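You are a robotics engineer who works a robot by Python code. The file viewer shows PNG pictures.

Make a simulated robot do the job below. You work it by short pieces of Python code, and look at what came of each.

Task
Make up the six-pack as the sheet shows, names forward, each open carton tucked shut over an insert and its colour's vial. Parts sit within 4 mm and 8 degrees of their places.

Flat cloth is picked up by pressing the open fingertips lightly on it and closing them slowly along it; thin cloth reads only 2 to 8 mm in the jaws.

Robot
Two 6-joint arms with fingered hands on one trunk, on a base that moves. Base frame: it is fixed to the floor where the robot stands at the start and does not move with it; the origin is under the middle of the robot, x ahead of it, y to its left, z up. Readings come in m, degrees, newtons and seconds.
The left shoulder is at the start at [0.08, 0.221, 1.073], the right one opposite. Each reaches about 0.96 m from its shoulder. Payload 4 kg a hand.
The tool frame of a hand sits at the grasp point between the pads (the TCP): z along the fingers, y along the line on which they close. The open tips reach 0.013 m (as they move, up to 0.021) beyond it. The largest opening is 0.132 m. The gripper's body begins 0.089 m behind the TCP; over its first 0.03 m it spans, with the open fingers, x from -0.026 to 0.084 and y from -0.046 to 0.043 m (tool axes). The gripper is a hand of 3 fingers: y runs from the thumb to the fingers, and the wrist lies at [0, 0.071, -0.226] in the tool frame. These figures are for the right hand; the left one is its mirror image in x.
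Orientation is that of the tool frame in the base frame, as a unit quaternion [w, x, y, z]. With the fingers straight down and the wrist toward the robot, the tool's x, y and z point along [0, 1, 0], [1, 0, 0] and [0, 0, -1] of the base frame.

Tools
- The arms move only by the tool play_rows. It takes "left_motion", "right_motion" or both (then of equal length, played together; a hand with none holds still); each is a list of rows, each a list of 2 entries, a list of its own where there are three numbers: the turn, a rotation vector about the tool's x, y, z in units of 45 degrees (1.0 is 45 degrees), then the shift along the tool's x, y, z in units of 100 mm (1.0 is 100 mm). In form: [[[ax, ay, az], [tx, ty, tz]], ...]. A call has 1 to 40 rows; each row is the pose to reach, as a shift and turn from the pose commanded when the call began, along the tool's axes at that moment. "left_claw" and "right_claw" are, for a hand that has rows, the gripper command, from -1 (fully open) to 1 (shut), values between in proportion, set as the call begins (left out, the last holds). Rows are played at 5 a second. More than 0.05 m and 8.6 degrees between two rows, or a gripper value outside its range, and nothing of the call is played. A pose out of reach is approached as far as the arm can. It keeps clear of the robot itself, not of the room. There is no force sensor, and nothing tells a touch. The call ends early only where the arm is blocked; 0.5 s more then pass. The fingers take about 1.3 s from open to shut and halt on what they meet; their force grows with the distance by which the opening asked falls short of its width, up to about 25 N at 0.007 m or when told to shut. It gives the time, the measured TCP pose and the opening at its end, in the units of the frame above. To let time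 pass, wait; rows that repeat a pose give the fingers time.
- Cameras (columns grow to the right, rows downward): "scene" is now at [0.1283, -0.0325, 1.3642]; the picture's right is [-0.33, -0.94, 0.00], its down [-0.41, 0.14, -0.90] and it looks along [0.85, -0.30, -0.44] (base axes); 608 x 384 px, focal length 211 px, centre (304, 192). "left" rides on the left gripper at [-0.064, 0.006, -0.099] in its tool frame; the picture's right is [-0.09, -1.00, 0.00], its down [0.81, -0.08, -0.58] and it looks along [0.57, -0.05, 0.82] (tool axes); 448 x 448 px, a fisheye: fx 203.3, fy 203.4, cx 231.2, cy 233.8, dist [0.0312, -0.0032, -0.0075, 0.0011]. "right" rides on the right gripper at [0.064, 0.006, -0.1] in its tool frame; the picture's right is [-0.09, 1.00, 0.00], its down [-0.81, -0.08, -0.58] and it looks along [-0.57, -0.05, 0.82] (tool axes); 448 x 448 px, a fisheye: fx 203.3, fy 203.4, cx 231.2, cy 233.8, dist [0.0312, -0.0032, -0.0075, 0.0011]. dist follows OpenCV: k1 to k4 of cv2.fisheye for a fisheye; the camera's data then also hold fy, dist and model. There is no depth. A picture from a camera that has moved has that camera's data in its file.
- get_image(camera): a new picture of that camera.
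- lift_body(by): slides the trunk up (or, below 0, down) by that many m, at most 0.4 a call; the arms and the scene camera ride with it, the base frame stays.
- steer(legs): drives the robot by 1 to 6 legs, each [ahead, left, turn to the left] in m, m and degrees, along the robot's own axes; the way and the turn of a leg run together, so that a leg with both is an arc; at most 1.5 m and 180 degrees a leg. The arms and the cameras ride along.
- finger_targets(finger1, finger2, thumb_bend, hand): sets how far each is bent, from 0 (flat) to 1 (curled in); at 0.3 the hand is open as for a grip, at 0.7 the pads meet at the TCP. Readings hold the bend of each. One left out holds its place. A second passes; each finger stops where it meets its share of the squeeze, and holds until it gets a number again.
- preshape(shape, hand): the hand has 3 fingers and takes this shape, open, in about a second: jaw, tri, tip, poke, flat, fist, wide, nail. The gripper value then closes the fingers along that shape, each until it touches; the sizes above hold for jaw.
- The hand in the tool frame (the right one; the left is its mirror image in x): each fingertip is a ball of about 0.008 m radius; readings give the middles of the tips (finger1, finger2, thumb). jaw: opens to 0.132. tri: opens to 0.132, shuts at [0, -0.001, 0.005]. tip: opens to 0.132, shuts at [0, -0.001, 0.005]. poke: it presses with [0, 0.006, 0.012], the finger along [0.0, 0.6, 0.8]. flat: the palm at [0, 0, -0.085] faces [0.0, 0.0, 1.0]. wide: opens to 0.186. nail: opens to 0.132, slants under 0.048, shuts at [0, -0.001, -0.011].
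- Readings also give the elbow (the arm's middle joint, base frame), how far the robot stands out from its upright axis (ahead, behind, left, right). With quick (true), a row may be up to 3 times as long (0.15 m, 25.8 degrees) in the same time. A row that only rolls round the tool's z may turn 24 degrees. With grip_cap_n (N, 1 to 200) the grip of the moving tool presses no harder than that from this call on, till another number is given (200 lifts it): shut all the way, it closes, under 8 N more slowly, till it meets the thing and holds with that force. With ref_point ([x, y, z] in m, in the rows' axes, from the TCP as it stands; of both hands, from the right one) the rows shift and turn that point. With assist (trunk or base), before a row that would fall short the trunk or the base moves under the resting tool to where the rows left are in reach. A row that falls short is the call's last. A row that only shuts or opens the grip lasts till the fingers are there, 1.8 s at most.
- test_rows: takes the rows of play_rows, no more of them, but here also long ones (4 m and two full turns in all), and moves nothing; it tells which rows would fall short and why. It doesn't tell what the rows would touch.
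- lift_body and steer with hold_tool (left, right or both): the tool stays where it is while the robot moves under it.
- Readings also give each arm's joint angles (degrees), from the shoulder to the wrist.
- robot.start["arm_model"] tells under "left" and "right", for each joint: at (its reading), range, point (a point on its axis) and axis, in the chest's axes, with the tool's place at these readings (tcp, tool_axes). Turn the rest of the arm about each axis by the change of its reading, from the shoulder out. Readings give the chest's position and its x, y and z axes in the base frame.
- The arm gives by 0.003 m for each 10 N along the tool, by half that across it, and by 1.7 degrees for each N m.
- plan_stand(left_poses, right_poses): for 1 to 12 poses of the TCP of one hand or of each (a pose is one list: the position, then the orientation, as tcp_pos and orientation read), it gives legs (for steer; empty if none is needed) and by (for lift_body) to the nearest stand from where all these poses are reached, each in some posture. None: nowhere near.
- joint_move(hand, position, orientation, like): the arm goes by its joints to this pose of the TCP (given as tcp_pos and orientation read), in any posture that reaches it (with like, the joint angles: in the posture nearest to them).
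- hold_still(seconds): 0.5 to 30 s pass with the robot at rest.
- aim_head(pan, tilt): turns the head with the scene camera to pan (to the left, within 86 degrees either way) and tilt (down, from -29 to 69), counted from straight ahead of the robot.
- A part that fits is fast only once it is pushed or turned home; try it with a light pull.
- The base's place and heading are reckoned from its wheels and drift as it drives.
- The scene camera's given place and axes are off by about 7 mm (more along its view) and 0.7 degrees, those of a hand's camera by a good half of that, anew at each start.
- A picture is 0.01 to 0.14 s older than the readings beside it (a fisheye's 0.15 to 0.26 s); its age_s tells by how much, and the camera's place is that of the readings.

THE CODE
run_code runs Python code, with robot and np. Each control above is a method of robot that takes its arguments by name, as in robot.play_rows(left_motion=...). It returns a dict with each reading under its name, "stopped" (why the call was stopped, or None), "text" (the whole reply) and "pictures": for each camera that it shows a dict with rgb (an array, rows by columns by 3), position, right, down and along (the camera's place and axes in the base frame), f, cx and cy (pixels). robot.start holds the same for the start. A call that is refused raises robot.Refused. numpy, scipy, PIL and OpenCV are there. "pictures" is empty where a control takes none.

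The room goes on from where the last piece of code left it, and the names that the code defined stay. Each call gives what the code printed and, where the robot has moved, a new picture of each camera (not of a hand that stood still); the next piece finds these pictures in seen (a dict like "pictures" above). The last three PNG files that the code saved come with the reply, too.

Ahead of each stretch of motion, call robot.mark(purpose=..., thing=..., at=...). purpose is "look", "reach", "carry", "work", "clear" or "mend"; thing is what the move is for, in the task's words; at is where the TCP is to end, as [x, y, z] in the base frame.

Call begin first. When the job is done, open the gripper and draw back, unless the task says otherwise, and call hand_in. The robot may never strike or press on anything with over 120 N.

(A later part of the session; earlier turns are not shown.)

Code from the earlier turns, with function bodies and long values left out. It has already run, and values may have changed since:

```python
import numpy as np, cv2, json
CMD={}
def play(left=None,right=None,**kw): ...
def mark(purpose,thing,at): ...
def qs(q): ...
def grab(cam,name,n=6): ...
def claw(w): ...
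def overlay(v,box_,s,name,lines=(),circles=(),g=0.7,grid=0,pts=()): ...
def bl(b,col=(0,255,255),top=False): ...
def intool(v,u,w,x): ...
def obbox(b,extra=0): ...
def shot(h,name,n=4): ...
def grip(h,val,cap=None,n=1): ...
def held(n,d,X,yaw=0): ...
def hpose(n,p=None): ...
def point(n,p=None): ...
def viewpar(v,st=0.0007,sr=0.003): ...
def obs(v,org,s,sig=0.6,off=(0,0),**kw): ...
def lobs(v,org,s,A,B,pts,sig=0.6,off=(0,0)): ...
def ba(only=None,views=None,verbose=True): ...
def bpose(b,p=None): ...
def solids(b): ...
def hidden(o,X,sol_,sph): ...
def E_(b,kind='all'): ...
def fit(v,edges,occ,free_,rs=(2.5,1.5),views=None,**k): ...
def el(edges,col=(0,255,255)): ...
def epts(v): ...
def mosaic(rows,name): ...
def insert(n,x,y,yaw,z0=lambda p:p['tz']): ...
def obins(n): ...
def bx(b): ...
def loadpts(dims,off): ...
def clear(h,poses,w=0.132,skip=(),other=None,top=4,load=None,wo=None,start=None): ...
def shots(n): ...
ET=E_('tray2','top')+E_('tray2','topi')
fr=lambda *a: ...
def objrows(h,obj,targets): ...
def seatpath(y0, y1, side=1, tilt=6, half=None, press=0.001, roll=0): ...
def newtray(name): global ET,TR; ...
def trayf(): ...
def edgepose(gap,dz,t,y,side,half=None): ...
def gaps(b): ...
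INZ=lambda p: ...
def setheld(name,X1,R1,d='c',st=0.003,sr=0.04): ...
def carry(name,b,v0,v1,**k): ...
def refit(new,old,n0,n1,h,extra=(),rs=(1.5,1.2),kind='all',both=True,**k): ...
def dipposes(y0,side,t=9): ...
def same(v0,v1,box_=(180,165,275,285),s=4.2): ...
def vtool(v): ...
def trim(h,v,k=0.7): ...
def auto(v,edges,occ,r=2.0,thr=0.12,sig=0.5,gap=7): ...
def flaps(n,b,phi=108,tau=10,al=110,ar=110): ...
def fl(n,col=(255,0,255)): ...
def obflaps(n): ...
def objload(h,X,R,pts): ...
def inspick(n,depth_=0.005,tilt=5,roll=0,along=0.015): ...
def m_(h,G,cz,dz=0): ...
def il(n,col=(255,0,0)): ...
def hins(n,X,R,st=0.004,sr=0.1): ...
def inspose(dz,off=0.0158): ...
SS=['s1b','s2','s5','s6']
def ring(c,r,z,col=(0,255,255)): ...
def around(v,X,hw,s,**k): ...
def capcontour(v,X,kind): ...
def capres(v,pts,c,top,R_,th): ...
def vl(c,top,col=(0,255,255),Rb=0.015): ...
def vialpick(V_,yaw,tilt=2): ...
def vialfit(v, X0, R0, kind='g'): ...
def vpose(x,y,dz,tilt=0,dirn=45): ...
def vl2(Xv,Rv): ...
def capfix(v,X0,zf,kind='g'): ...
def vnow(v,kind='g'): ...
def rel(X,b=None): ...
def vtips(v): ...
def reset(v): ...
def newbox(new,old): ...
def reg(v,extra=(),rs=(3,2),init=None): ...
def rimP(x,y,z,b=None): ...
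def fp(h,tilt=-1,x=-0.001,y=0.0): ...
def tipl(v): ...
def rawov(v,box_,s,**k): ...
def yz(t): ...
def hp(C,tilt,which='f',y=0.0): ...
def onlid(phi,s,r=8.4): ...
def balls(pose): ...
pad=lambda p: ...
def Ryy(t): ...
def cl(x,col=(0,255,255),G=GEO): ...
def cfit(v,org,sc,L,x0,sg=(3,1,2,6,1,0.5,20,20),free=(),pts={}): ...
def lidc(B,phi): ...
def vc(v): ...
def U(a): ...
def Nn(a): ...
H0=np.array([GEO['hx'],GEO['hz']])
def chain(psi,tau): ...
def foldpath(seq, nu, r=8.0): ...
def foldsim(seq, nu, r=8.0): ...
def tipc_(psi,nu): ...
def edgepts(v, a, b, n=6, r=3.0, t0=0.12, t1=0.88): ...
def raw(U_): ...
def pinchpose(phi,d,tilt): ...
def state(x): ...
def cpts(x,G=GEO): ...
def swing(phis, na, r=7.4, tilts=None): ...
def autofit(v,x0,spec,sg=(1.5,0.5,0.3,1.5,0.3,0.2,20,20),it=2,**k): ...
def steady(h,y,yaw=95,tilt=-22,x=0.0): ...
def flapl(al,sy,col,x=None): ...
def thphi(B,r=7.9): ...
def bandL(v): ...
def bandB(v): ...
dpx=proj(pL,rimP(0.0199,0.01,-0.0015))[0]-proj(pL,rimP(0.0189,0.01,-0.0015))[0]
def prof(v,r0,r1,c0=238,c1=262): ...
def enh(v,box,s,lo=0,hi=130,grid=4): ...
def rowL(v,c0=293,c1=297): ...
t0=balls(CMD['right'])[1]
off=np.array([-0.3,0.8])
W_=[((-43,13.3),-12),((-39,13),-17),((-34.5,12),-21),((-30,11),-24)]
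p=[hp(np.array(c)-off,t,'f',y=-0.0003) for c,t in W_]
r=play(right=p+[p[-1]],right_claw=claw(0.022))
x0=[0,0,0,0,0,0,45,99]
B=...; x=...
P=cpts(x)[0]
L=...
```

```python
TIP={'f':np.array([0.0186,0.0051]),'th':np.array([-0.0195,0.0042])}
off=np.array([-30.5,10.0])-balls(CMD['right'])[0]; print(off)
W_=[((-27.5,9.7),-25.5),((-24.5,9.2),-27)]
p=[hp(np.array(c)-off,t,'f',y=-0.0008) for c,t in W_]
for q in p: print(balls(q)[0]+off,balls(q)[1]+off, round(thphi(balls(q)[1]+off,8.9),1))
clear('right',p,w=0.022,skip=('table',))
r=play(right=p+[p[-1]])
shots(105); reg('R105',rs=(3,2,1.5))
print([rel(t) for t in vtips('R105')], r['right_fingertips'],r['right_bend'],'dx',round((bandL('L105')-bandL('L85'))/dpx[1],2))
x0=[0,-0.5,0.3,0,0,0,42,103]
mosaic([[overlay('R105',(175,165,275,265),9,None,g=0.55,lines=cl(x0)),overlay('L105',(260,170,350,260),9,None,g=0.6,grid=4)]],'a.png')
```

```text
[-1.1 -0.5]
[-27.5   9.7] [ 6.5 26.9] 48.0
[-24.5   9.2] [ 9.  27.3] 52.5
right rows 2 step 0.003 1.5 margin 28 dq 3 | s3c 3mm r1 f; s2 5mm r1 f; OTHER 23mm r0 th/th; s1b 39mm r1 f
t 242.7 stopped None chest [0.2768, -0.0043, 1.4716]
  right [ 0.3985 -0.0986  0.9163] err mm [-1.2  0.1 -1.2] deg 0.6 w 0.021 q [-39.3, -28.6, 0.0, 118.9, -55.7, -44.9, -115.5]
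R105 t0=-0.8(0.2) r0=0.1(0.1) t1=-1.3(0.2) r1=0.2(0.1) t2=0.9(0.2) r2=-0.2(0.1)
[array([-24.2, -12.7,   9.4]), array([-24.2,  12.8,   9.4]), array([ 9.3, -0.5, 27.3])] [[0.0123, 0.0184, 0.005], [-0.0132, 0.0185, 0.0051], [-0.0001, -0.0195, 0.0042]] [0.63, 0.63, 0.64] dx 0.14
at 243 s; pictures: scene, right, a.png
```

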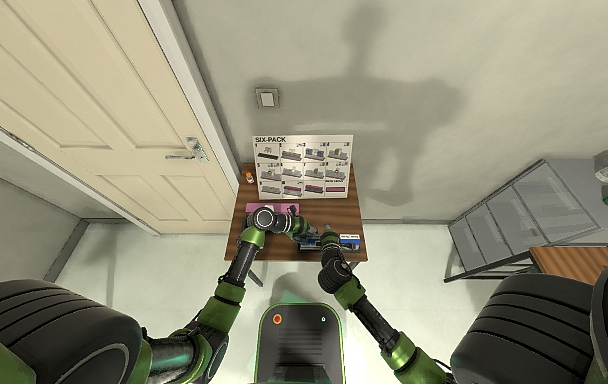

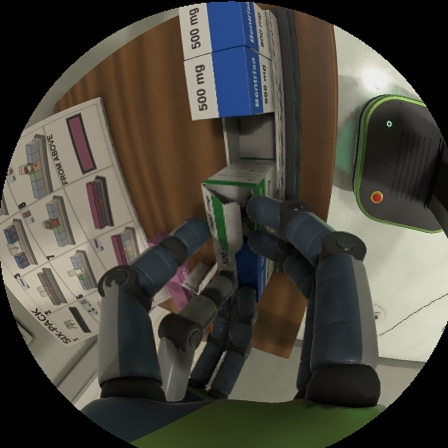

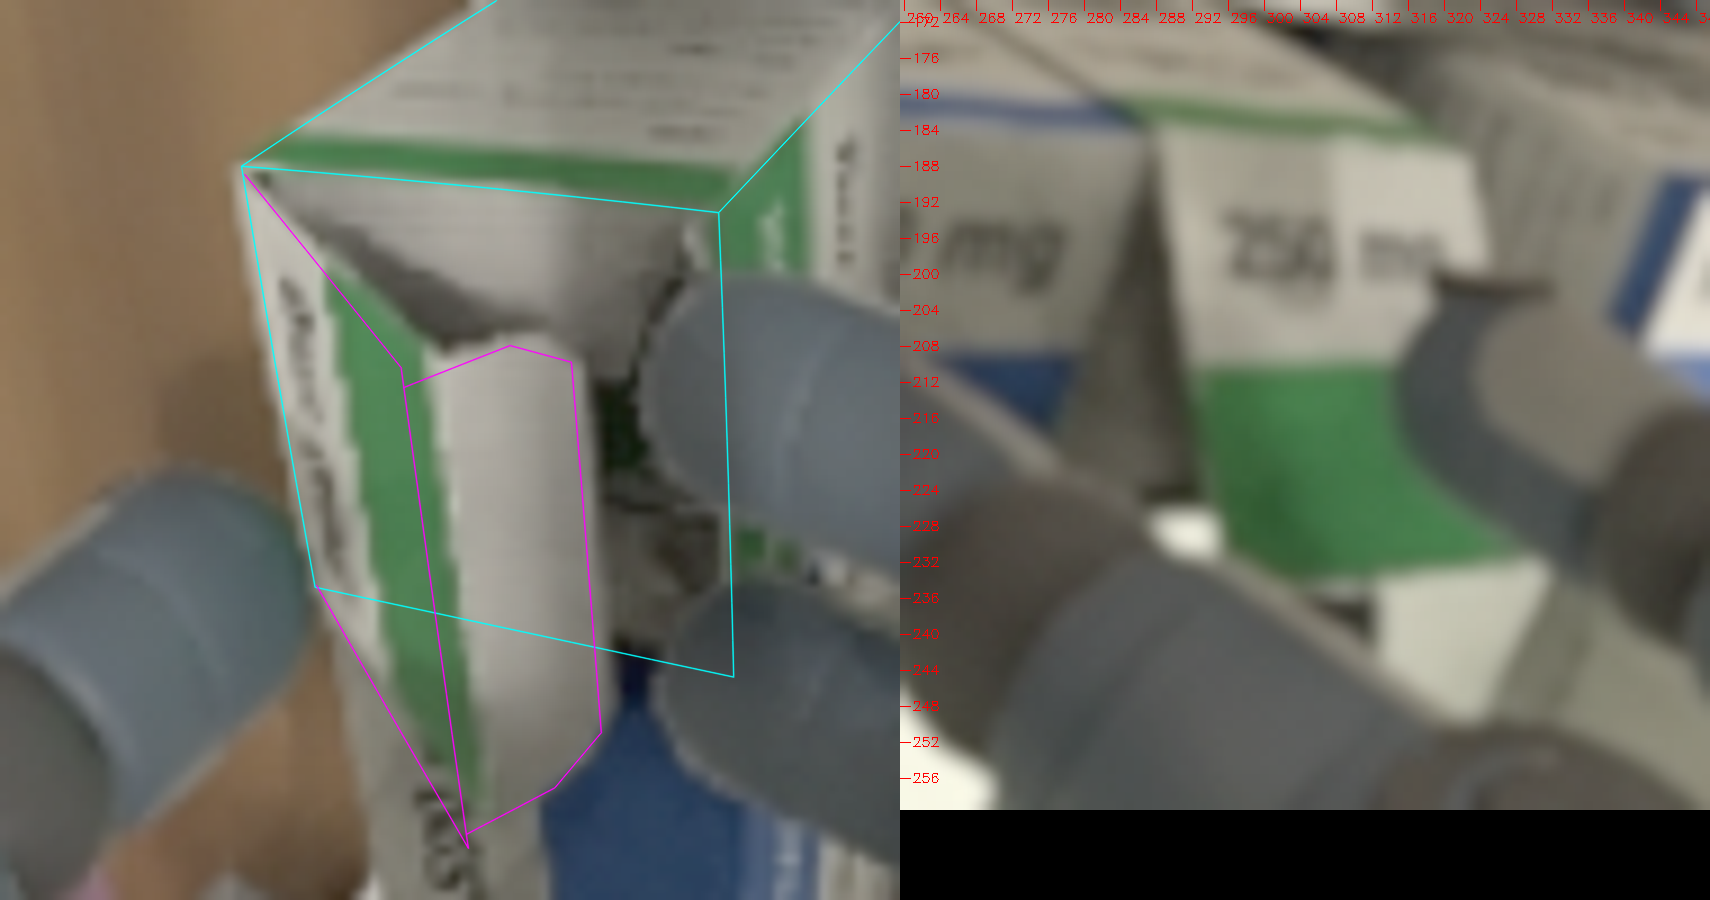

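```python
off=np.array([-24.3,9.4])-balls(CMD['right'])[0]; print(off)
W_=[((-22,8.4),-25.5),((-19,8.0),-24),((-16,8.0),-22.5),((-13,8.3),-21)]
p=[hp(np.array(c)-off,t,'f',y=-0.0008) for c,t in W_]
for q in p: print(balls(q)[0]+off,balls(q)[1]+off, round(thphi(balls(q)[1]+off,8.9),1))
mark('mend','green carton tuck flap',p[-1][0])
r=play(right=p+[p[-1]])
shots(106); reg('R106',rs=(3,2,1.5))
print([rel(t) for t in vtips('R106')], r['right_fingertips'],r['right_bend'],'dx',round((bandL('L106')-bandL('L85'))/dpx[1],2))
x0=[0,-0.5,0.3,0,0,0,45,103]
mosaic([[overlay('R106',(190,165,290,265),9,None,g=0.55,lines=cl(x0)),overlay('L106',(260,170,350,260),9,None,g=0.6,grid=4)]],'a.png')
```

```text
[-0.9 -0.3]
[-22.    8.4] [12.  25.6] 55.7
[-19.   8.] [15.4 24.3] 61.1
[-16.   8.] [18.9 23.4] 68.3
[-13.    8.3] [22.2 22.8] 76.4
t 244.3 stopped None chest [0.2769, -0.0038, 1.4709]
  right [ 0.4067 -0.0979  0.9169] err mm [-5.6  0.8  2.1] deg 0.5 w 0.0217 q [-34.5, -25.2, 0.0, 119.3, -42.6, -47.0, -128.9]
R106 t0=-1.7(0.2) r0=0.1(0.1) t1=-0.0(0.2) r1=-0.0(0.1) t2=-0.9(0.2) r2=-0.0(0.1)
[array([-17.7, -12.2,   9.7]), array([-17.6,  12.7,  10.3]), array([18.9, -0.2, 24.7])] [[0.0123, 0.0199, 0.0051], [-0.0126, 0.0198, 0.0046], [-0.0001, -0.0195, 0.0042]] [0.63, 0.63, 0.64] dx 3.64
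at 245 s; pictures: scene, right, a.png
```

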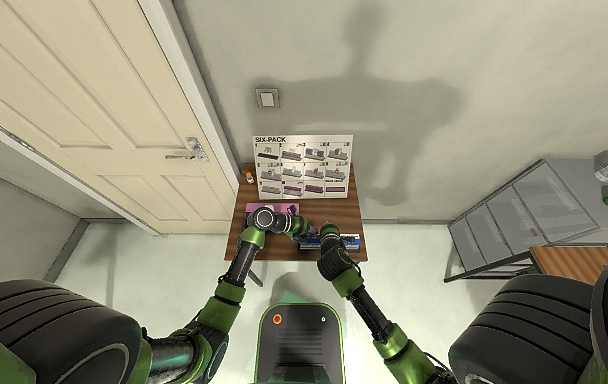

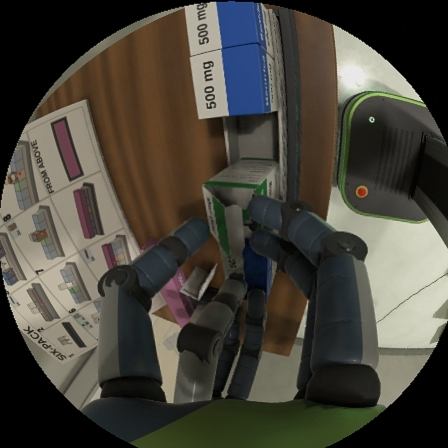

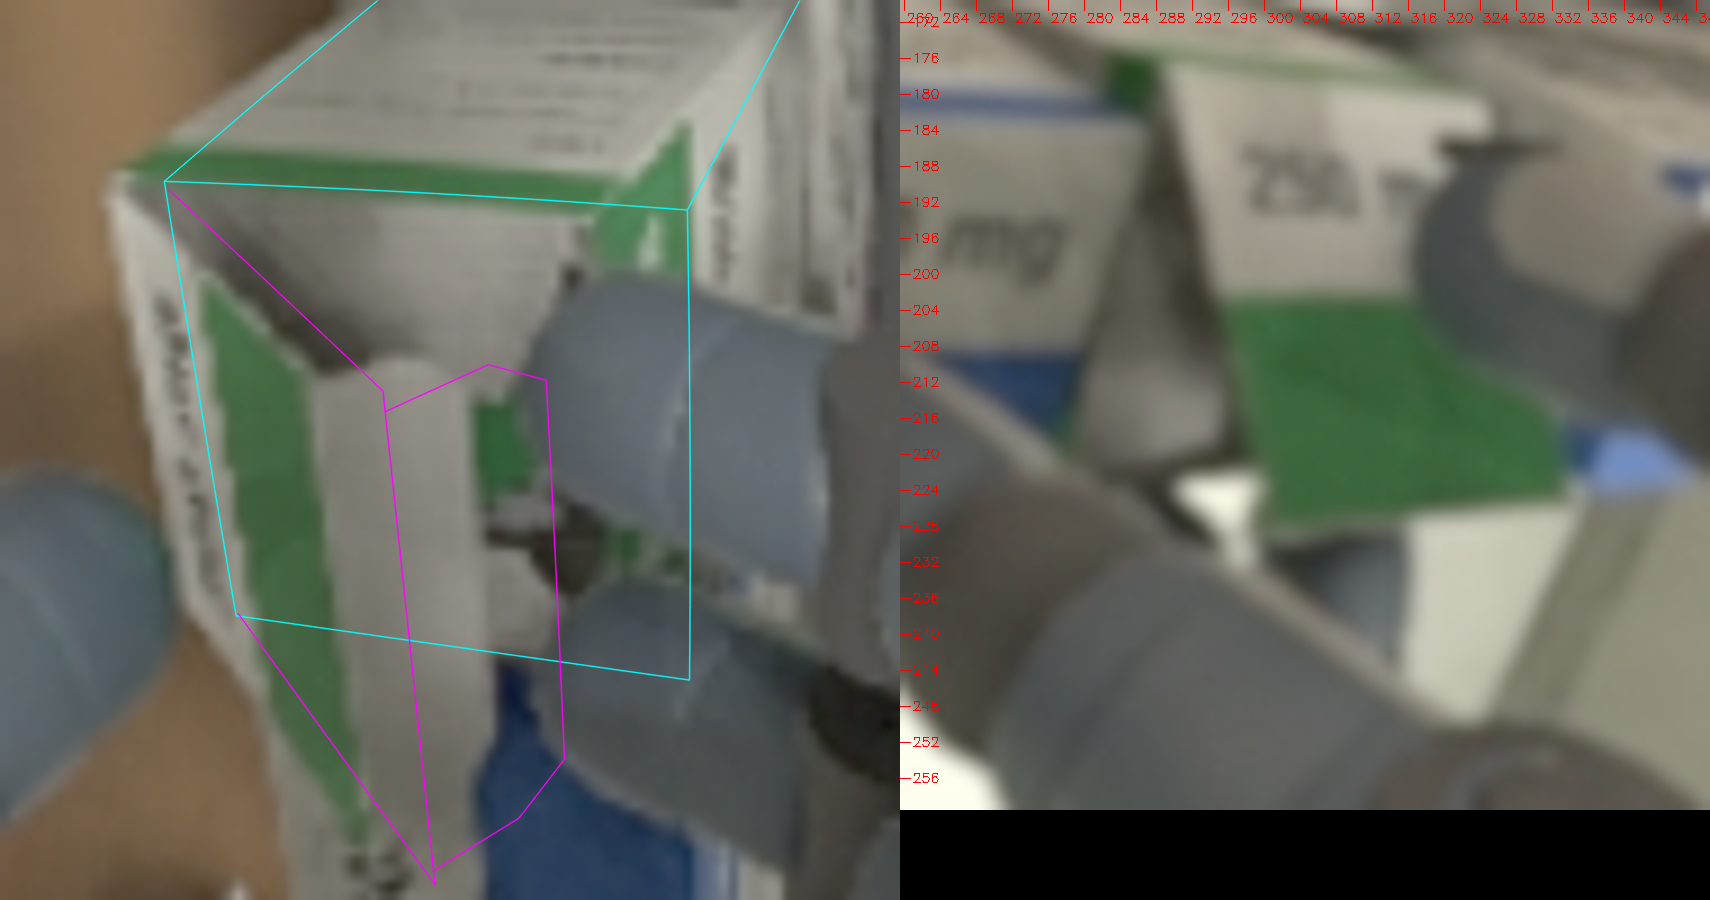

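```python
W_=[((-16.5,9.3),-21),((-20,9.8),-21),((-23,10),-21),((-24.5,10),-21)]
p=[hp(np.array(c)-off,t,'f',y=-0.0008) for c,t in W_]
mark('mend','green carton',p[-1][0])
r=play(right=p+[p[-1]])
shots(107); reg('R107',rs=(3,2,1.5))
print([rel(t) for t in vtips('R107')], r['right_fingertips'],r['right_bend'],'dx',round((bandL('L107')-bandL('L85'))/dpx[1],2),[round(bandB(f'L{n}'),2) for n in (105,106,107)])
x0=[0,-0.5,0.3,0,0,0,39,103]
mosaic([[overlay('R107',(180,165,280,265),9,None,g=0.55,lines=cl(x0)),overlay('L107',(260,170,350,260),9,None,g=0.6,grid=4)]],'a.png')
```

```text
t 246.2 stopped None chest [0.2786, -0.0041, 1.4715]
  right [ 0.3983 -0.0983  0.9189] err mm [-2.5  0.4  2.4] deg 0.6 w 0.0213 q [-36.0, -26.5, 0.0, 120.2, -44.3, -47.5, -126.8]
R107 t0=-0.6(0.2) r0=0.1(0.1) t1=0.2(0.2) r1=0.1(0.1) t2=0.1(0.2) r2=0.0(0.1)
[array([-25.3, -12.5,  11.2]), array([-25.5,  11.9,  10.1]), array([10.5, -0.5, 25.6])] [[0.0123, 0.0189, 0.0046], [-0.0121, 0.0198, 0.0056], [-0.0001, -0.0195, 0.0042]] [0.63, 0.63, 0.64] dx -0.91 [np.float64(182.41), np.float64(181.41), np.float64(181.94)]
at 246 s; pictures: scene, right, a.png
```

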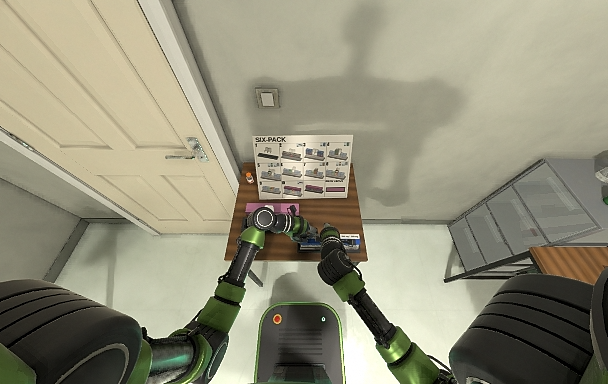

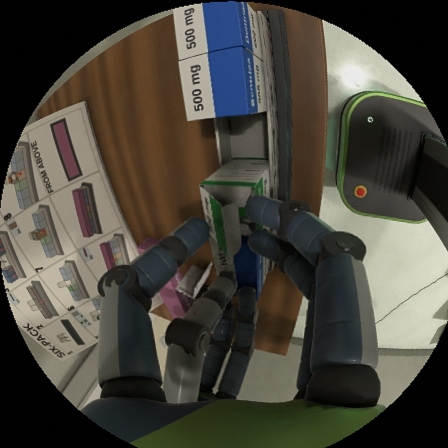

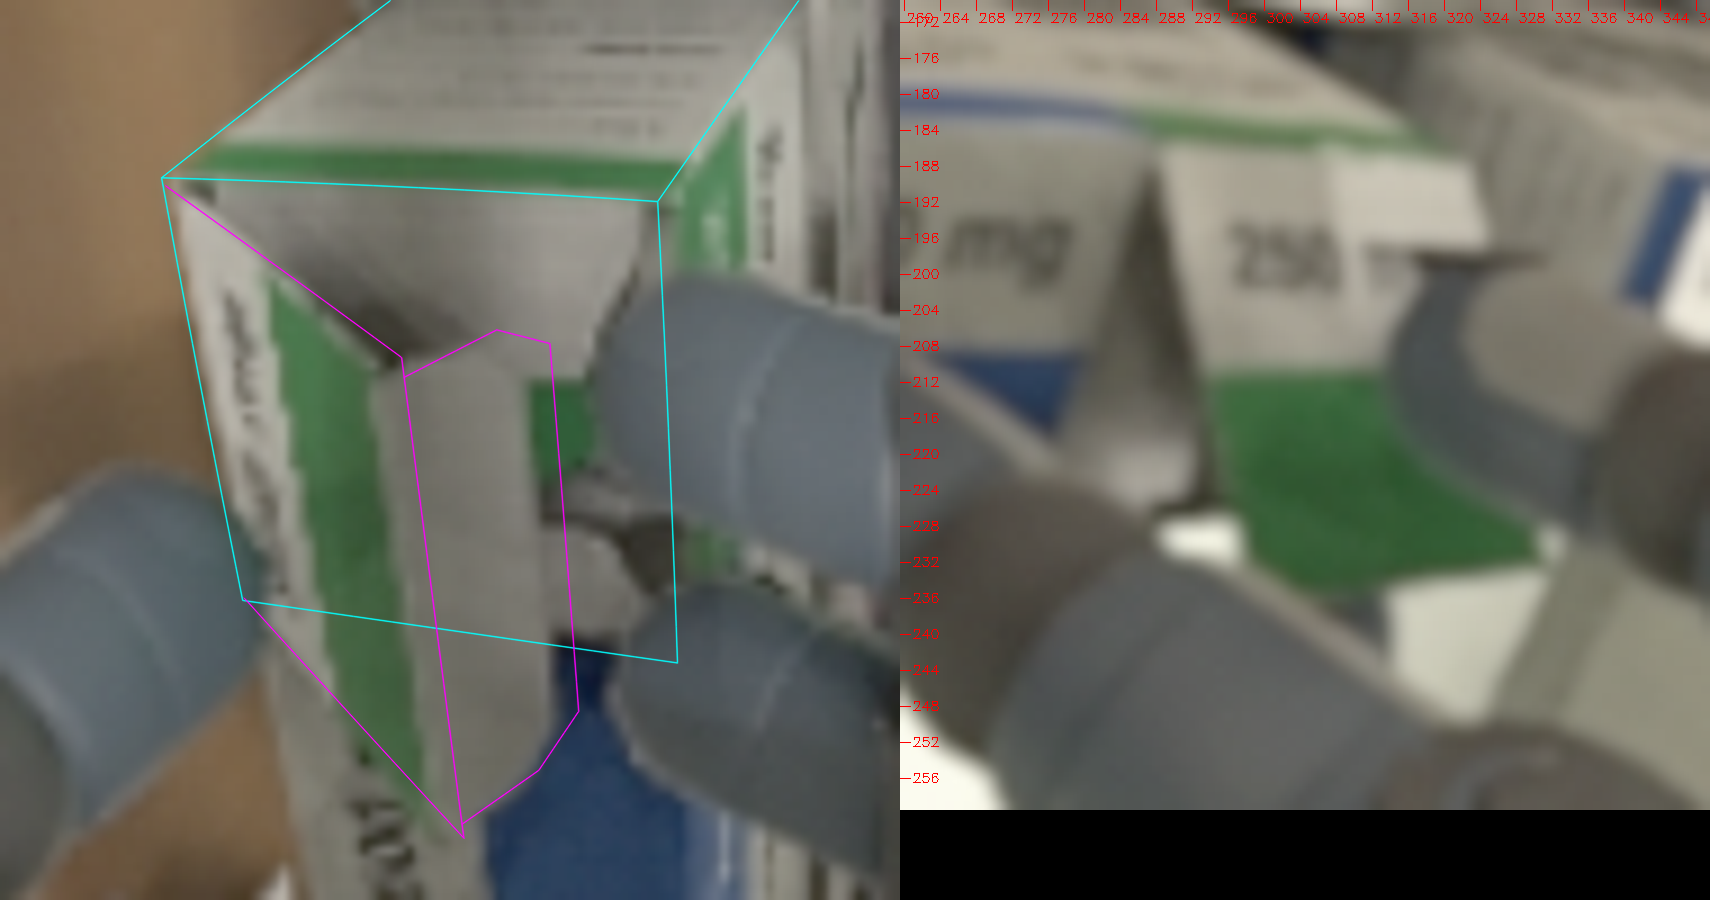

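```python
x,B=cfit('R107',(180,165),9,{'BRT-FRT':[(220,178),(430,187),(640,196)],'FRT-FRB':[(700,160),(738,115)],'FRT-FLT':[(675,230),(688,550)],'eL-eR':[(367,390),(392,580),(425,800)],'hR-eR':[(190,205),(272,280),(355,360)],'hR-hL':[(175,230),(212,430)],'tL-tR':[(527,400),(540,540),(552,690)]},[-1,0,0,0,0,0,44,100],sg=(3,1,0.7,1.5,1,0.5,20,20))
P=cpts(x)[0]; print({k:rel(P[k]) for k in('eR','tR','hR','FRT')},thphi(B[2][[0,2]],8.9))
reg('L107',init='L104')
L=[]
for al,col in((0,(255,0,0)),(15,(255,255,0)),(30,(0,255,0))): L+=flapl(al,-1,col,x)+flapl(al,1,col,x)
mosaic([[overlay('R107',(180,165,280,265),9,None,g=0.55,lines=cl(x)+L),overlay('L107',(260,170,350,260),9,None,g=0.5,lines=cl(x)+L)]],'a.png')
overlay('R107',(140,0,330,330),3,'b.png',g=0.6,lines=el(ET)+sum([bl(n,top=True) for n in SS],[]));
```

```text
dx=-1.0(0.3) dy=-0.8(0.4) dz=0.9(0.7) pitch=-0.7(0.9) yaw=-0.2(0.4) roll=0.3(0.5) phi=44.5(0.9) tau=105.6(1.6) {}
balls in carton frame [[-24.0, -11.8, 10.7], [-24.5, 12.6, 9.5], [11.8, 0.5, 24.6]]
{'eR': array([ -9.3, -19.5,  26.7]), 'tR': array([-14.8, -15.3,  16.4]), 'hR': array([ 17.3, -19.6,   1.3]), 'FRT': array([-20.1, -19.7,   0.5])} 53.93257797300946
L107 t0=-1.9(0.3) r0=0.1(0.1) t1=-0.5(0.3) r1=0.1(0.1) t2=-0.2(0.3) r2=-0.0(0.1)
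at 246 s; pictures: a.png, b.png
```

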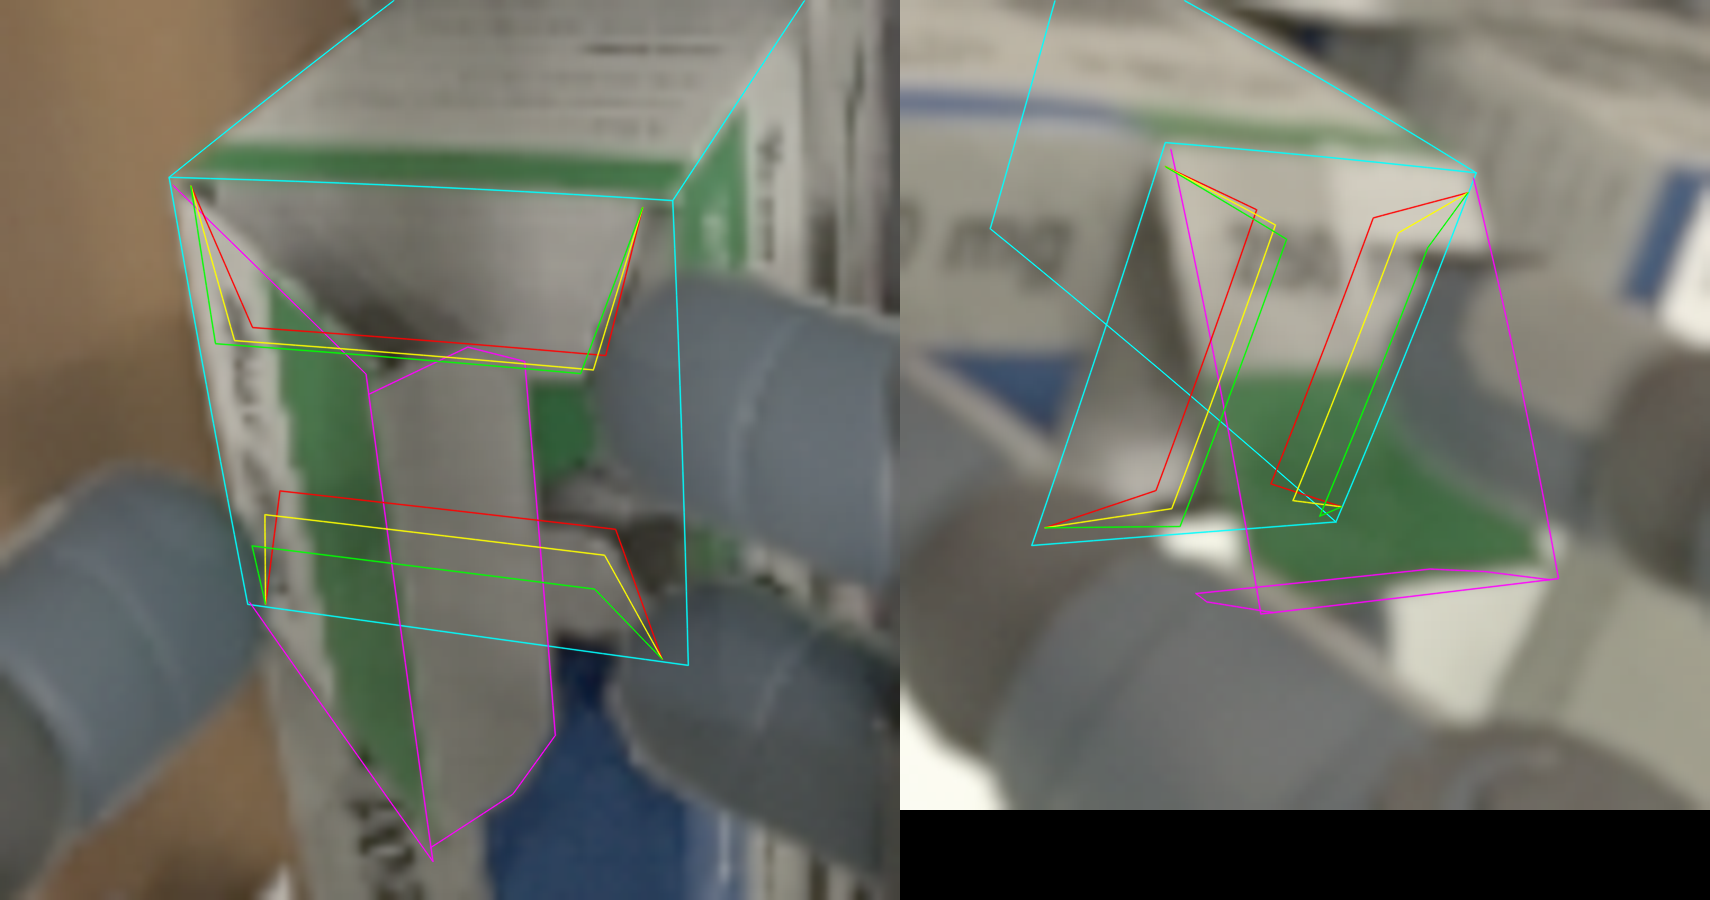

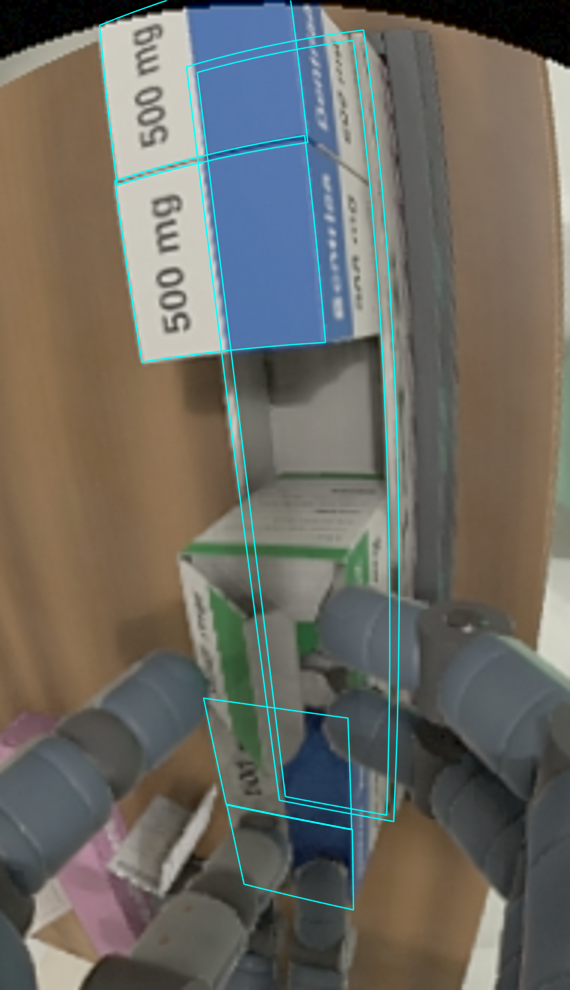

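```python
off=np.array([-1.2,-0.2])
W_=[((-22.5,10.6),-21),((-19.8,10.8),-21),((-17,11.4),-21),((-14,12.3),-21),((-11,13.3),-21)]
p=[hp(np.array(c)-off,t,'f',y=-0.0008) for c,t in W_]
mark('mend','green carton tuck flap',p[-1][0])
r=play(right=p+[p[-1]])
shots(108); reg('R108',rs=(3,2,1.5))
print([rel(t) for t in vtips('R108')], r['right_fingertips'],r['right_bend'],'dx',round((bandL('L108')-bandL('L85'))/dpx[1],2))
x0=[-1,-0.8,0.6,0,0,0,54,105]
mosaic([[overlay('R108',(190,165,290,265),9,None,g=0.55,lines=cl(x0)),overlay('L108',(260,170,350,260),9,None,g=0.6,grid=4)]],'a.png')
```

```text
t 247.9 stopped None chest [0.2783, -0.004, 1.4715]
  right [ 0.4111 -0.0982  0.9195] err mm [-3.5  0.5 -0.2] deg 0.5 w 0.0219 q [-33.8, -24.8, 0.0, 119.5, -41.9, -46.9, -129.9]
R108 t0=-1.1(0.2) r0=0.1(0.1) t1=-0.3(0.3) r1=-0.0(0.1) t2=0.9(0.2) r2=-0.1(0.1)
[array([-12.7, -11.7,  12. ]), array([-13.4,  10.8,  13. ]), array([23.3, -1.2, 28. ])] [[0.0109, 0.0197, 0.0061], [-0.0116, 0.0203, 0.005], [-0.0001, -0.0195, 0.0042]] [0.62, 0.62, 0.64] dx 3.5
at 249 s; pictures: scene, right, a.png
```

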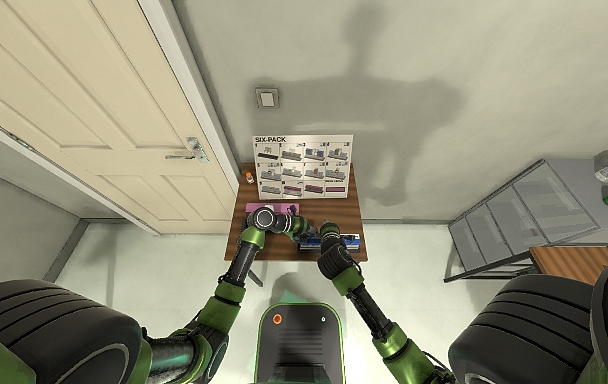

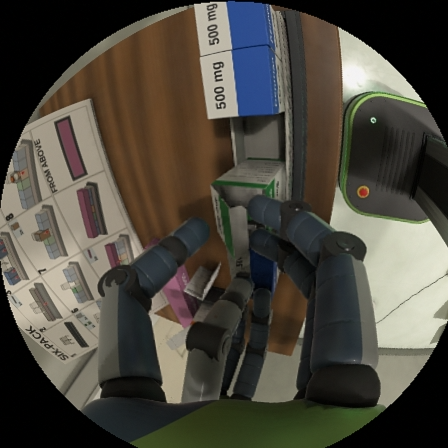

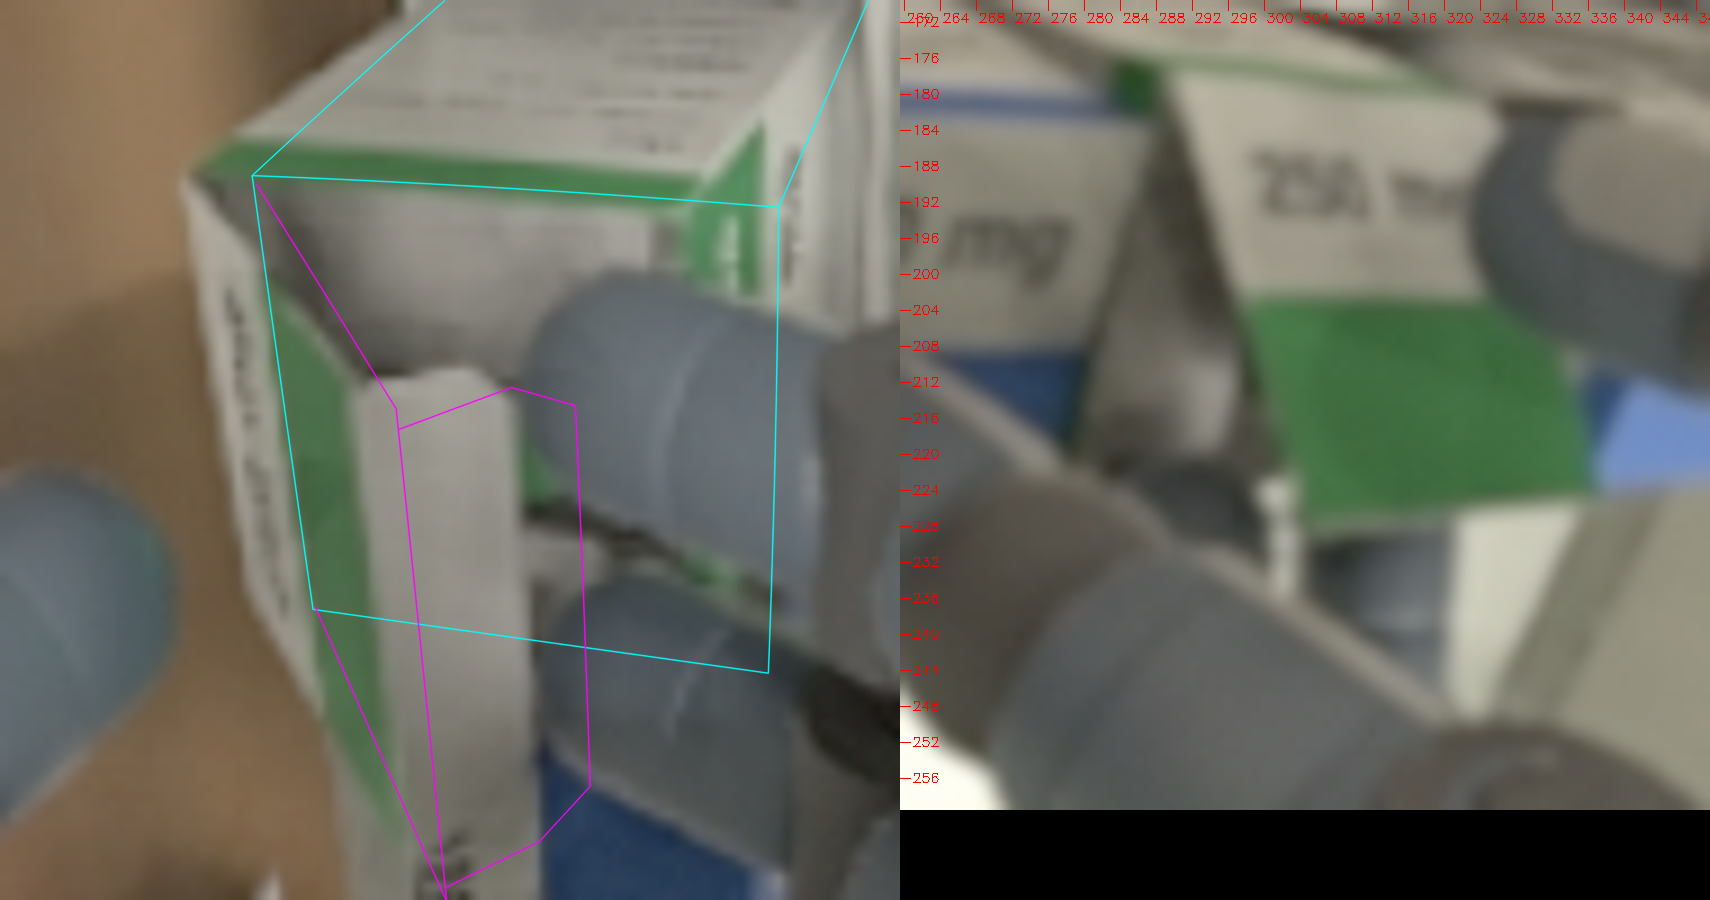

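```python
x6,B6=cfit('R106',(190,165),9,{'BRT-FRT':[(150,180),(350,200),(570,218)],'FRT-FRB':[(630,185),(685,128)],'FRT-FLT':[(600,250),(615,550)],'eL-eR':[(305,390),(333,600),(368,830)],'hR-eR':[(125,205),(205,280),(290,362)],'hR-hL':[(110,230),(150,450)],'tL-tR':[(474,420),(485,560),(496,700)]},[5,0,1.5,5,0,0,44,104],sg=(3,1,0.7,1.5,1,0.5,20,20))
x,B=cfit('R108',(190,165),9,{'BRT-FRT':[(240,180),(450,198),(660,214)],'FRT-FRB':[(710,185),(760,128)],'FRT-FLT':[(688,250),(695,570)],'eL-eR':[(347,410),(372,610),(400,820)],'hR-eR':[(200,212),(280,295),(335,370)],'hR-hL':[(186,230),(222,450)],'tL-tR':[(514,430),(525,580),(538,760)]},[5,0,1.5,5,0,0,48,104],sg=(3,1,0.7,1.5,1,0.5,20,20))
P=cpts(x)[0]; print({k:rel(P[k]) for k in('eR','tR','hR','FRT')},thphi(B[2][[0,2]],8.9))
print(chain(0,0), H0+36.8*U(x[6]), H0+36.8*U(x[6])+11.8*U(x[6]-x[7]))
L=[]
for al,col in((0,(255,0,0)),(15,(255,255,0)),(30,(0,255,0))): L+=flapl(al,-1,col,x)+flapl(al,1,col,x)
reg('L108',init='L107')
mosaic([[overlay('R108',(190,165,290,265),9,None,g=0.55,lines=cl(x)+L,circles=vc('R108')),overlay('L108',(260,170,350,260),9,None,g=0.5,lines=cl(x)+L,circles=vc('R108'))]],'a.png')
grab('scene','S108',n=8)
around('S108',rimP(0,0,0),25,18,g=0.7); 
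```

```text
dx=5.0(0.3) dy=-0.6(0.4) dz=2.0(0.6) pitch=4.7(0.8) yaw=0.1(0.4) roll=0.1(0.4) phi=39.6(0.7) tau=103.2(1.7) {}
balls in carton frame [[-23.2, -11.6, 5.9], [-23.2, 13.3, 6.5], [12.0, 0.5, 23.8]]
dx=4.5(0.3) dy=-0.7(0.4) dz=2.4(0.7) pitch=3.8(0.9) yaw=0.2(0.4) roll=0.3(0.5) phi=45.8(0.9) tau=107.7(1.7) {}
balls in carton frame [[-17.8, -10.9, 8.5], [-18.6, 11.6, 9.3], [17.0, -0.2, 26.8]]
{'eR': array([ -0.9, -19.5,  29.4]), 'tR': array([ -7.2, -15.4,  19.4]), 'hR': array([ 22.9, -19.4,   1.3]), 'FRT': array([-14.4, -19.8,   3.5])} 67.31192455340513
(np.float64(0.0), array([-18.3,   0.3]), array([-30.1,   0.3])) [-7.1522 26.6857] [-12.7088  16.2759]
L108 t0=-1.4(0.3) r0=-0.1(0.1) t1=-0.7(0.3) r1=-0.2(0.1) t2=-0.8(0.3) r2=0.1(0.1)
at 249 s; pictures: a.png
```

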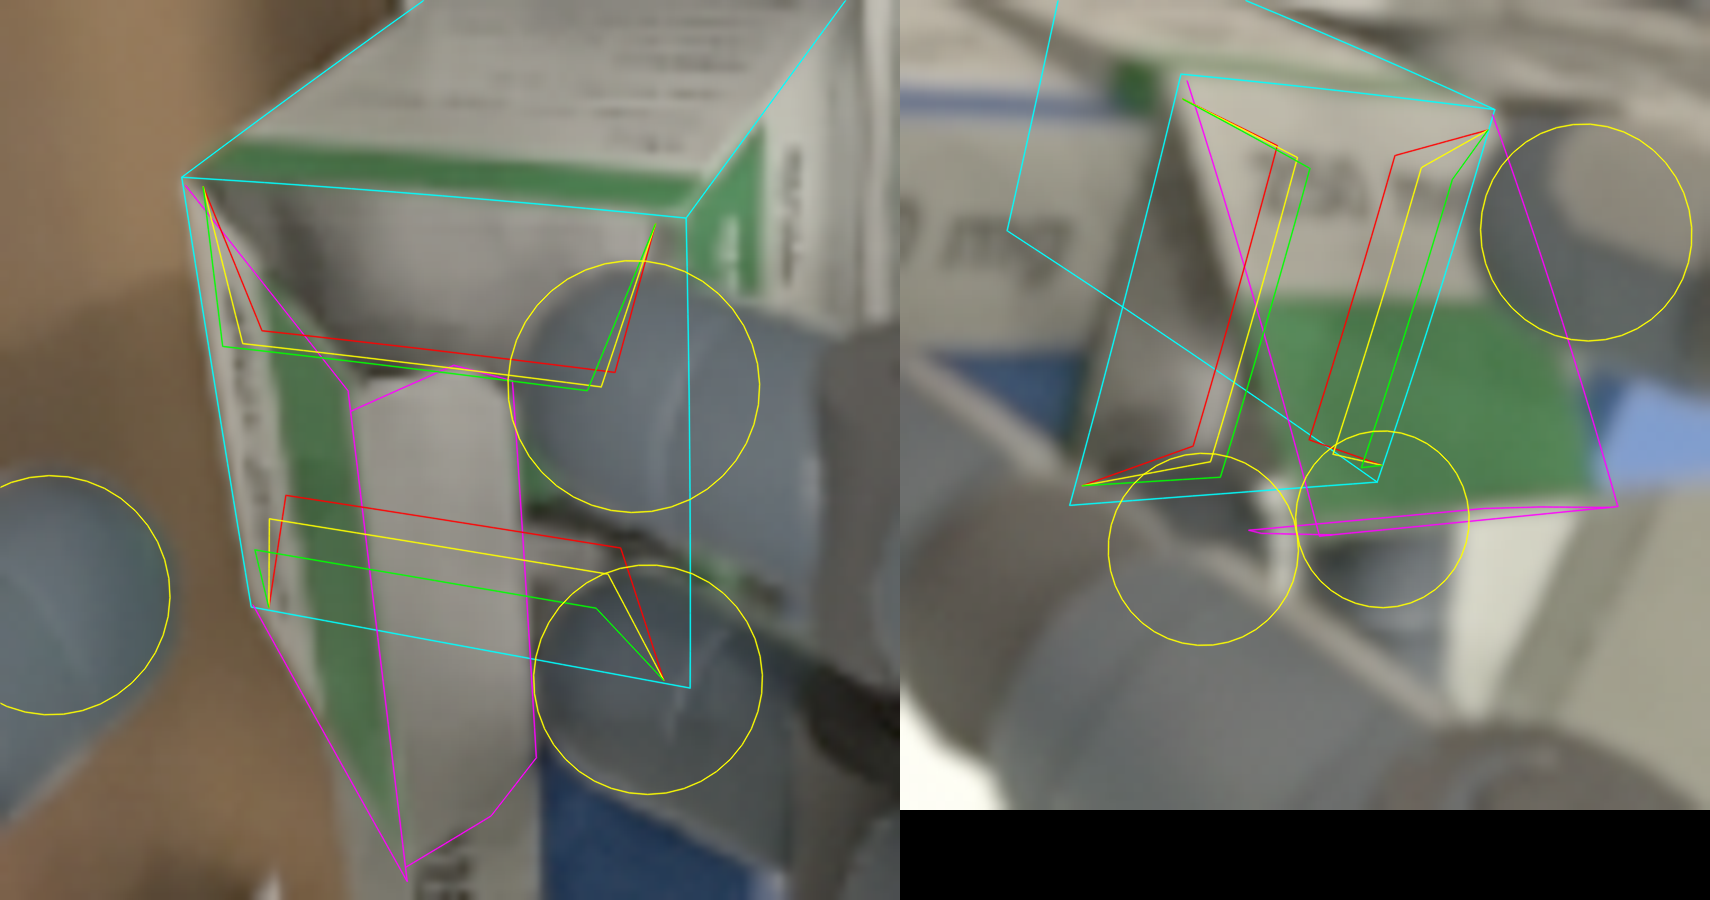

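```python
off=np.array([-1.4,-0.5])
print(balls(CMD['right']))
W_=[((-11.5,15),-19),((-11,16.8),-16),((-10,18),-13),((-9.5,18.3),-11)]
p=[hp(np.array(c)-off,t,'f',y=-0.0008) for c,t in W_]
mark('mend','green carton tuck flap',p[-1][0])
r=play(right=p+[p[-1]])
shots(109); reg('R109',rs=(3,2,1.5))
print([rel(t) for t in vtips('R109')], r['right_fingertips'],r['right_bend'],'dx',round((bandL('L109')-bandL('L85'))/dpx[1],2))
x0=[0,-0.8,0.6,0,0,0,62,105]
mosaic([[overlay('R109',(190,165,290,265),9,None,g=0.55,lines=cl(x0)),overlay('L109',(260,170,350,260),9,None,g=0.6,grid=4)]],'a.png')
```

```text
[array([-9.8, 13.5]), array([25.4, 28. ])]
t 250.5 stopped None chest [0.2786, -0.0041, 1.4715]
  right [ 0.4158 -0.0976  0.9212] err mm [-2.2  1.1 -0.9] deg 0.6 w 0.021 q [-29.1, -19.6, 0.0, 120.1, -26.9, -56.5, -144.4]
R109 t0=-1.4(0.2) r0=0.0(0.1) t1=-0.4(0.3) r1=0.3(0.1) t2=1.7(0.2) r2=0.1(0.1)
[array([-11. , -12. ,  17.2]), array([-9.7, 11.5, 18.8]), array([27.1, -0.6, 25.8])] [[0.0118, 0.0194, 0.0055], [-0.0117, 0.0181, 0.0043], [-0.0001, -0.0195, 0.0042]] [0.63, 0.64, 0.64] dx -0.63
at 251 s; pictures: scene, right, a.png
```

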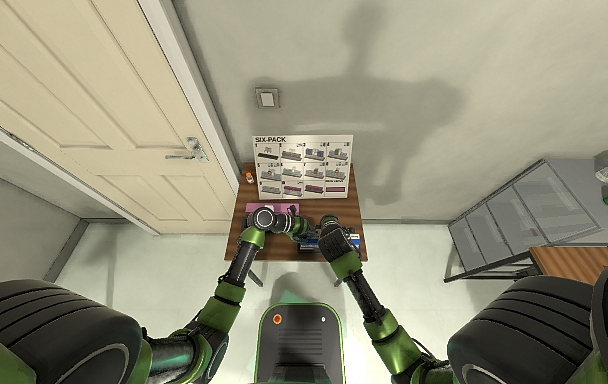

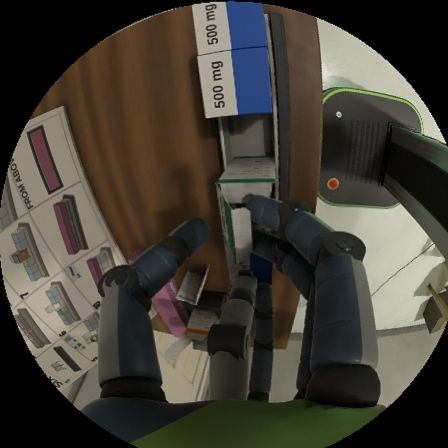

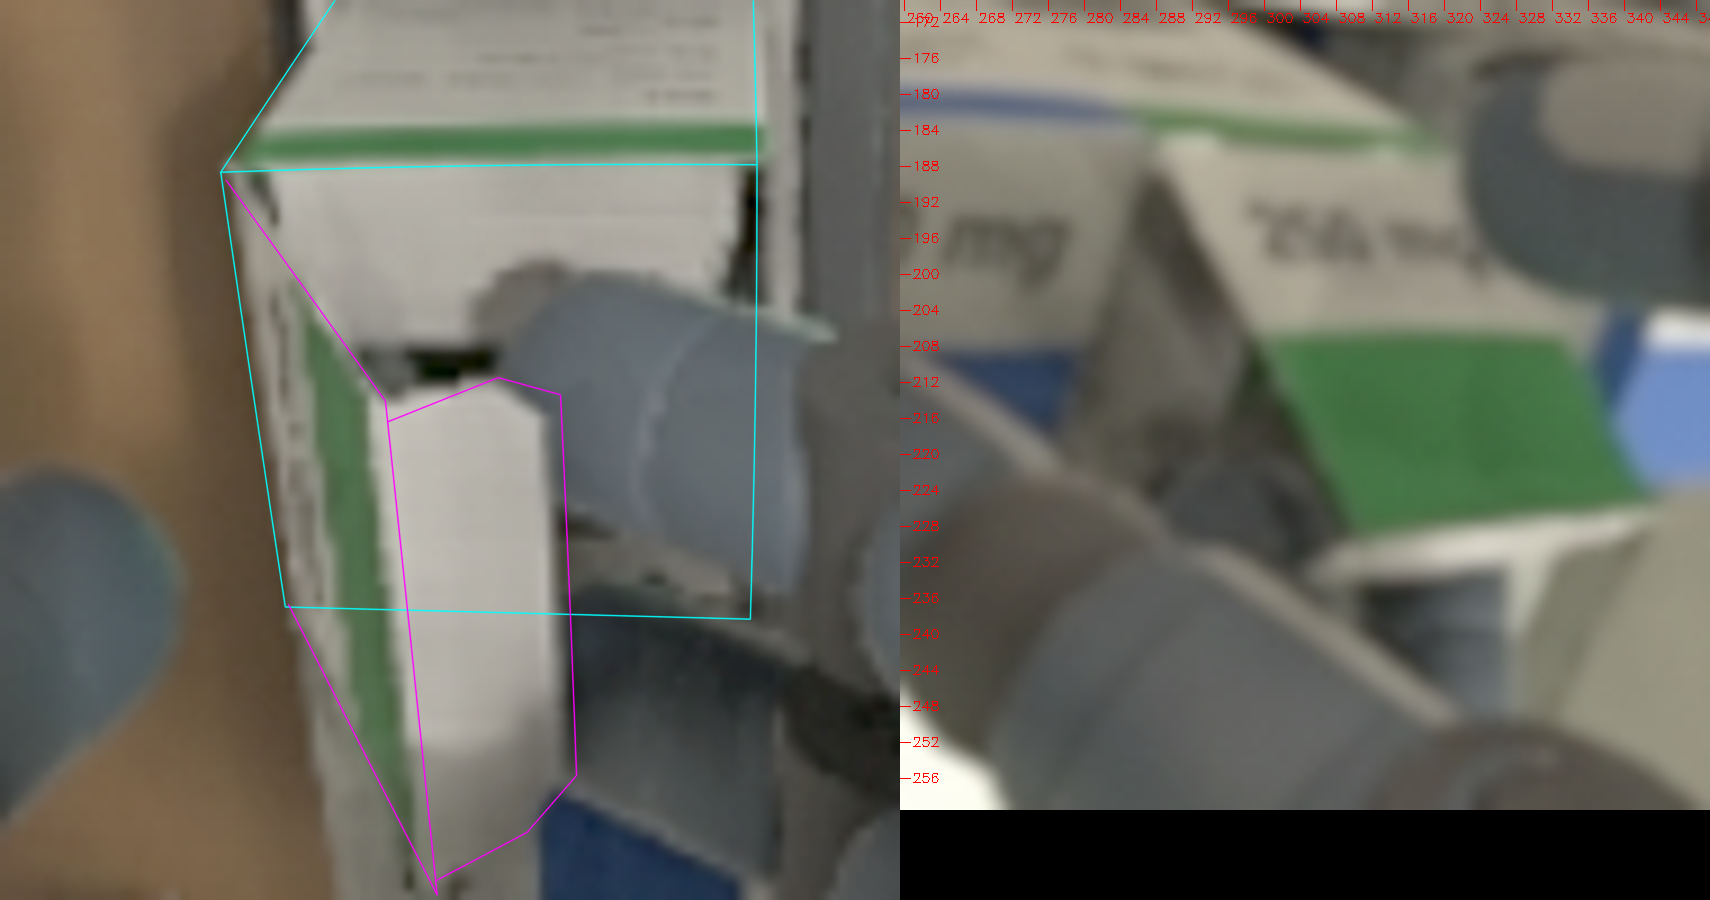

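```python
P0=CMD['right']; off=np.array([-10.4,18.0])-balls(P0)[0]; print(off)
TIP={'f':np.array([0.0138,0.0052]),'th':np.array([-0.0147,0.0044])}
off=np.array([-1.2,0.0])
W_=[((-7.5,18.8),-10),((-9.5,18.7),-9),((-12,18.5),-9),((-15.5,18),-10.5),((-19.3,17.3),-12.5),((-22.5,16.4),-14),((-25.5,15.4),-15)]
p=[hp(np.array(c)-off,t,'f',y=-0.0008) for c,t in W_]
def tuckon(ball,phi,r=7.6):
    E=H0+36.8*U(phi); d=E-ball; D=np.linalg.norm(d); de=np.degrees(np.arctan2(d[1],d[0]))
    if D>11.8+r: return None
    a=np.degrees(np.arccos((11.8**2+D*D-r*r)/(2*11.8*D))) if D>np.hypot(11.8,r) else np.degrees(np.arcsin(r/D))
    return round(phi+de-a),round(D,1)
for q in p:
    f,t=balls(q); ph=thphi(t+off,8.9); print(f+off,t+off,round(ph,1),tuckon(f+off,ph))
mark('mend','green carton tuck flap',p[-1][0])
r=play(right=p+[p[-1]],right_claw=claw(0.012))
shots(110); reg('R110',rs=(3,2,1.5))
print([rel(t) for t in vtips('R110')], r['right_fingertips'],r['right_bend'],'dx',round((bandL('L110')-bandL('L85'))/dpx[1],2))
x0=[-0.6,-0.8,0.6,0,0,0,35,32]
mosaic([[overlay('R110',(175,165,275,265),9,None,g=0.55,lines=cl(x0)),overlay('L110',(260,170,350,260),9,None,g=0.6,grid=4)]],'a.png')
```

```text
[-2.3 -0.8]
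[-7.5 18.8] [20.4 24.5] 73.0 None
[-9.5 18.7] [18.5 23.9] 67.8 None
[-12.   18.5] [16.  23.7] 61.7 (104, np.float64(19.3))
[-15.5  18. ] [12.4 24. ] 54.2 (78, np.float64(17.4))
[-19.3  17.3] [ 8.3 24.2] 46.9 (58, np.float64(16.0))
[-22.5  16.4] [ 5.  24.1] 41.5 (46, np.float64(15.8))
[-25.5  15.4] [ 1.8 23.5] 36.1 (33, np.float64(15.7))
t 252.7 stopped None chest [0.279, -0.0043, 1.4715]
  right [ 0.3965 -0.0984  0.9193] err mm [0.  0.3 0.5] deg 0.6 w 0.0138 q [-33.5, -24.2, 0.0, 121.4, -34.6, -52.7, -135.9]
R110 t0=-2.0(0.2) r0=0.1(0.1) t1=0.1(0.3) r1=0.3(0.1) t2=0.1(0.2) r2=-0.2(0.1)
[array([-23.3, -11.9,  15.5]), array([-22.9,  13.2,  15.7]), array([ 7.4,  0. , 22.6])] [[0.0124, 0.0143, 0.0051], [-0.0127, 0.0141, 0.0051], [0.0002, -0.0171, 0.0062]] [0.66, 0.66, 0.66] dx -6.47
at 253 s; pictures: scene, right, a.png
```

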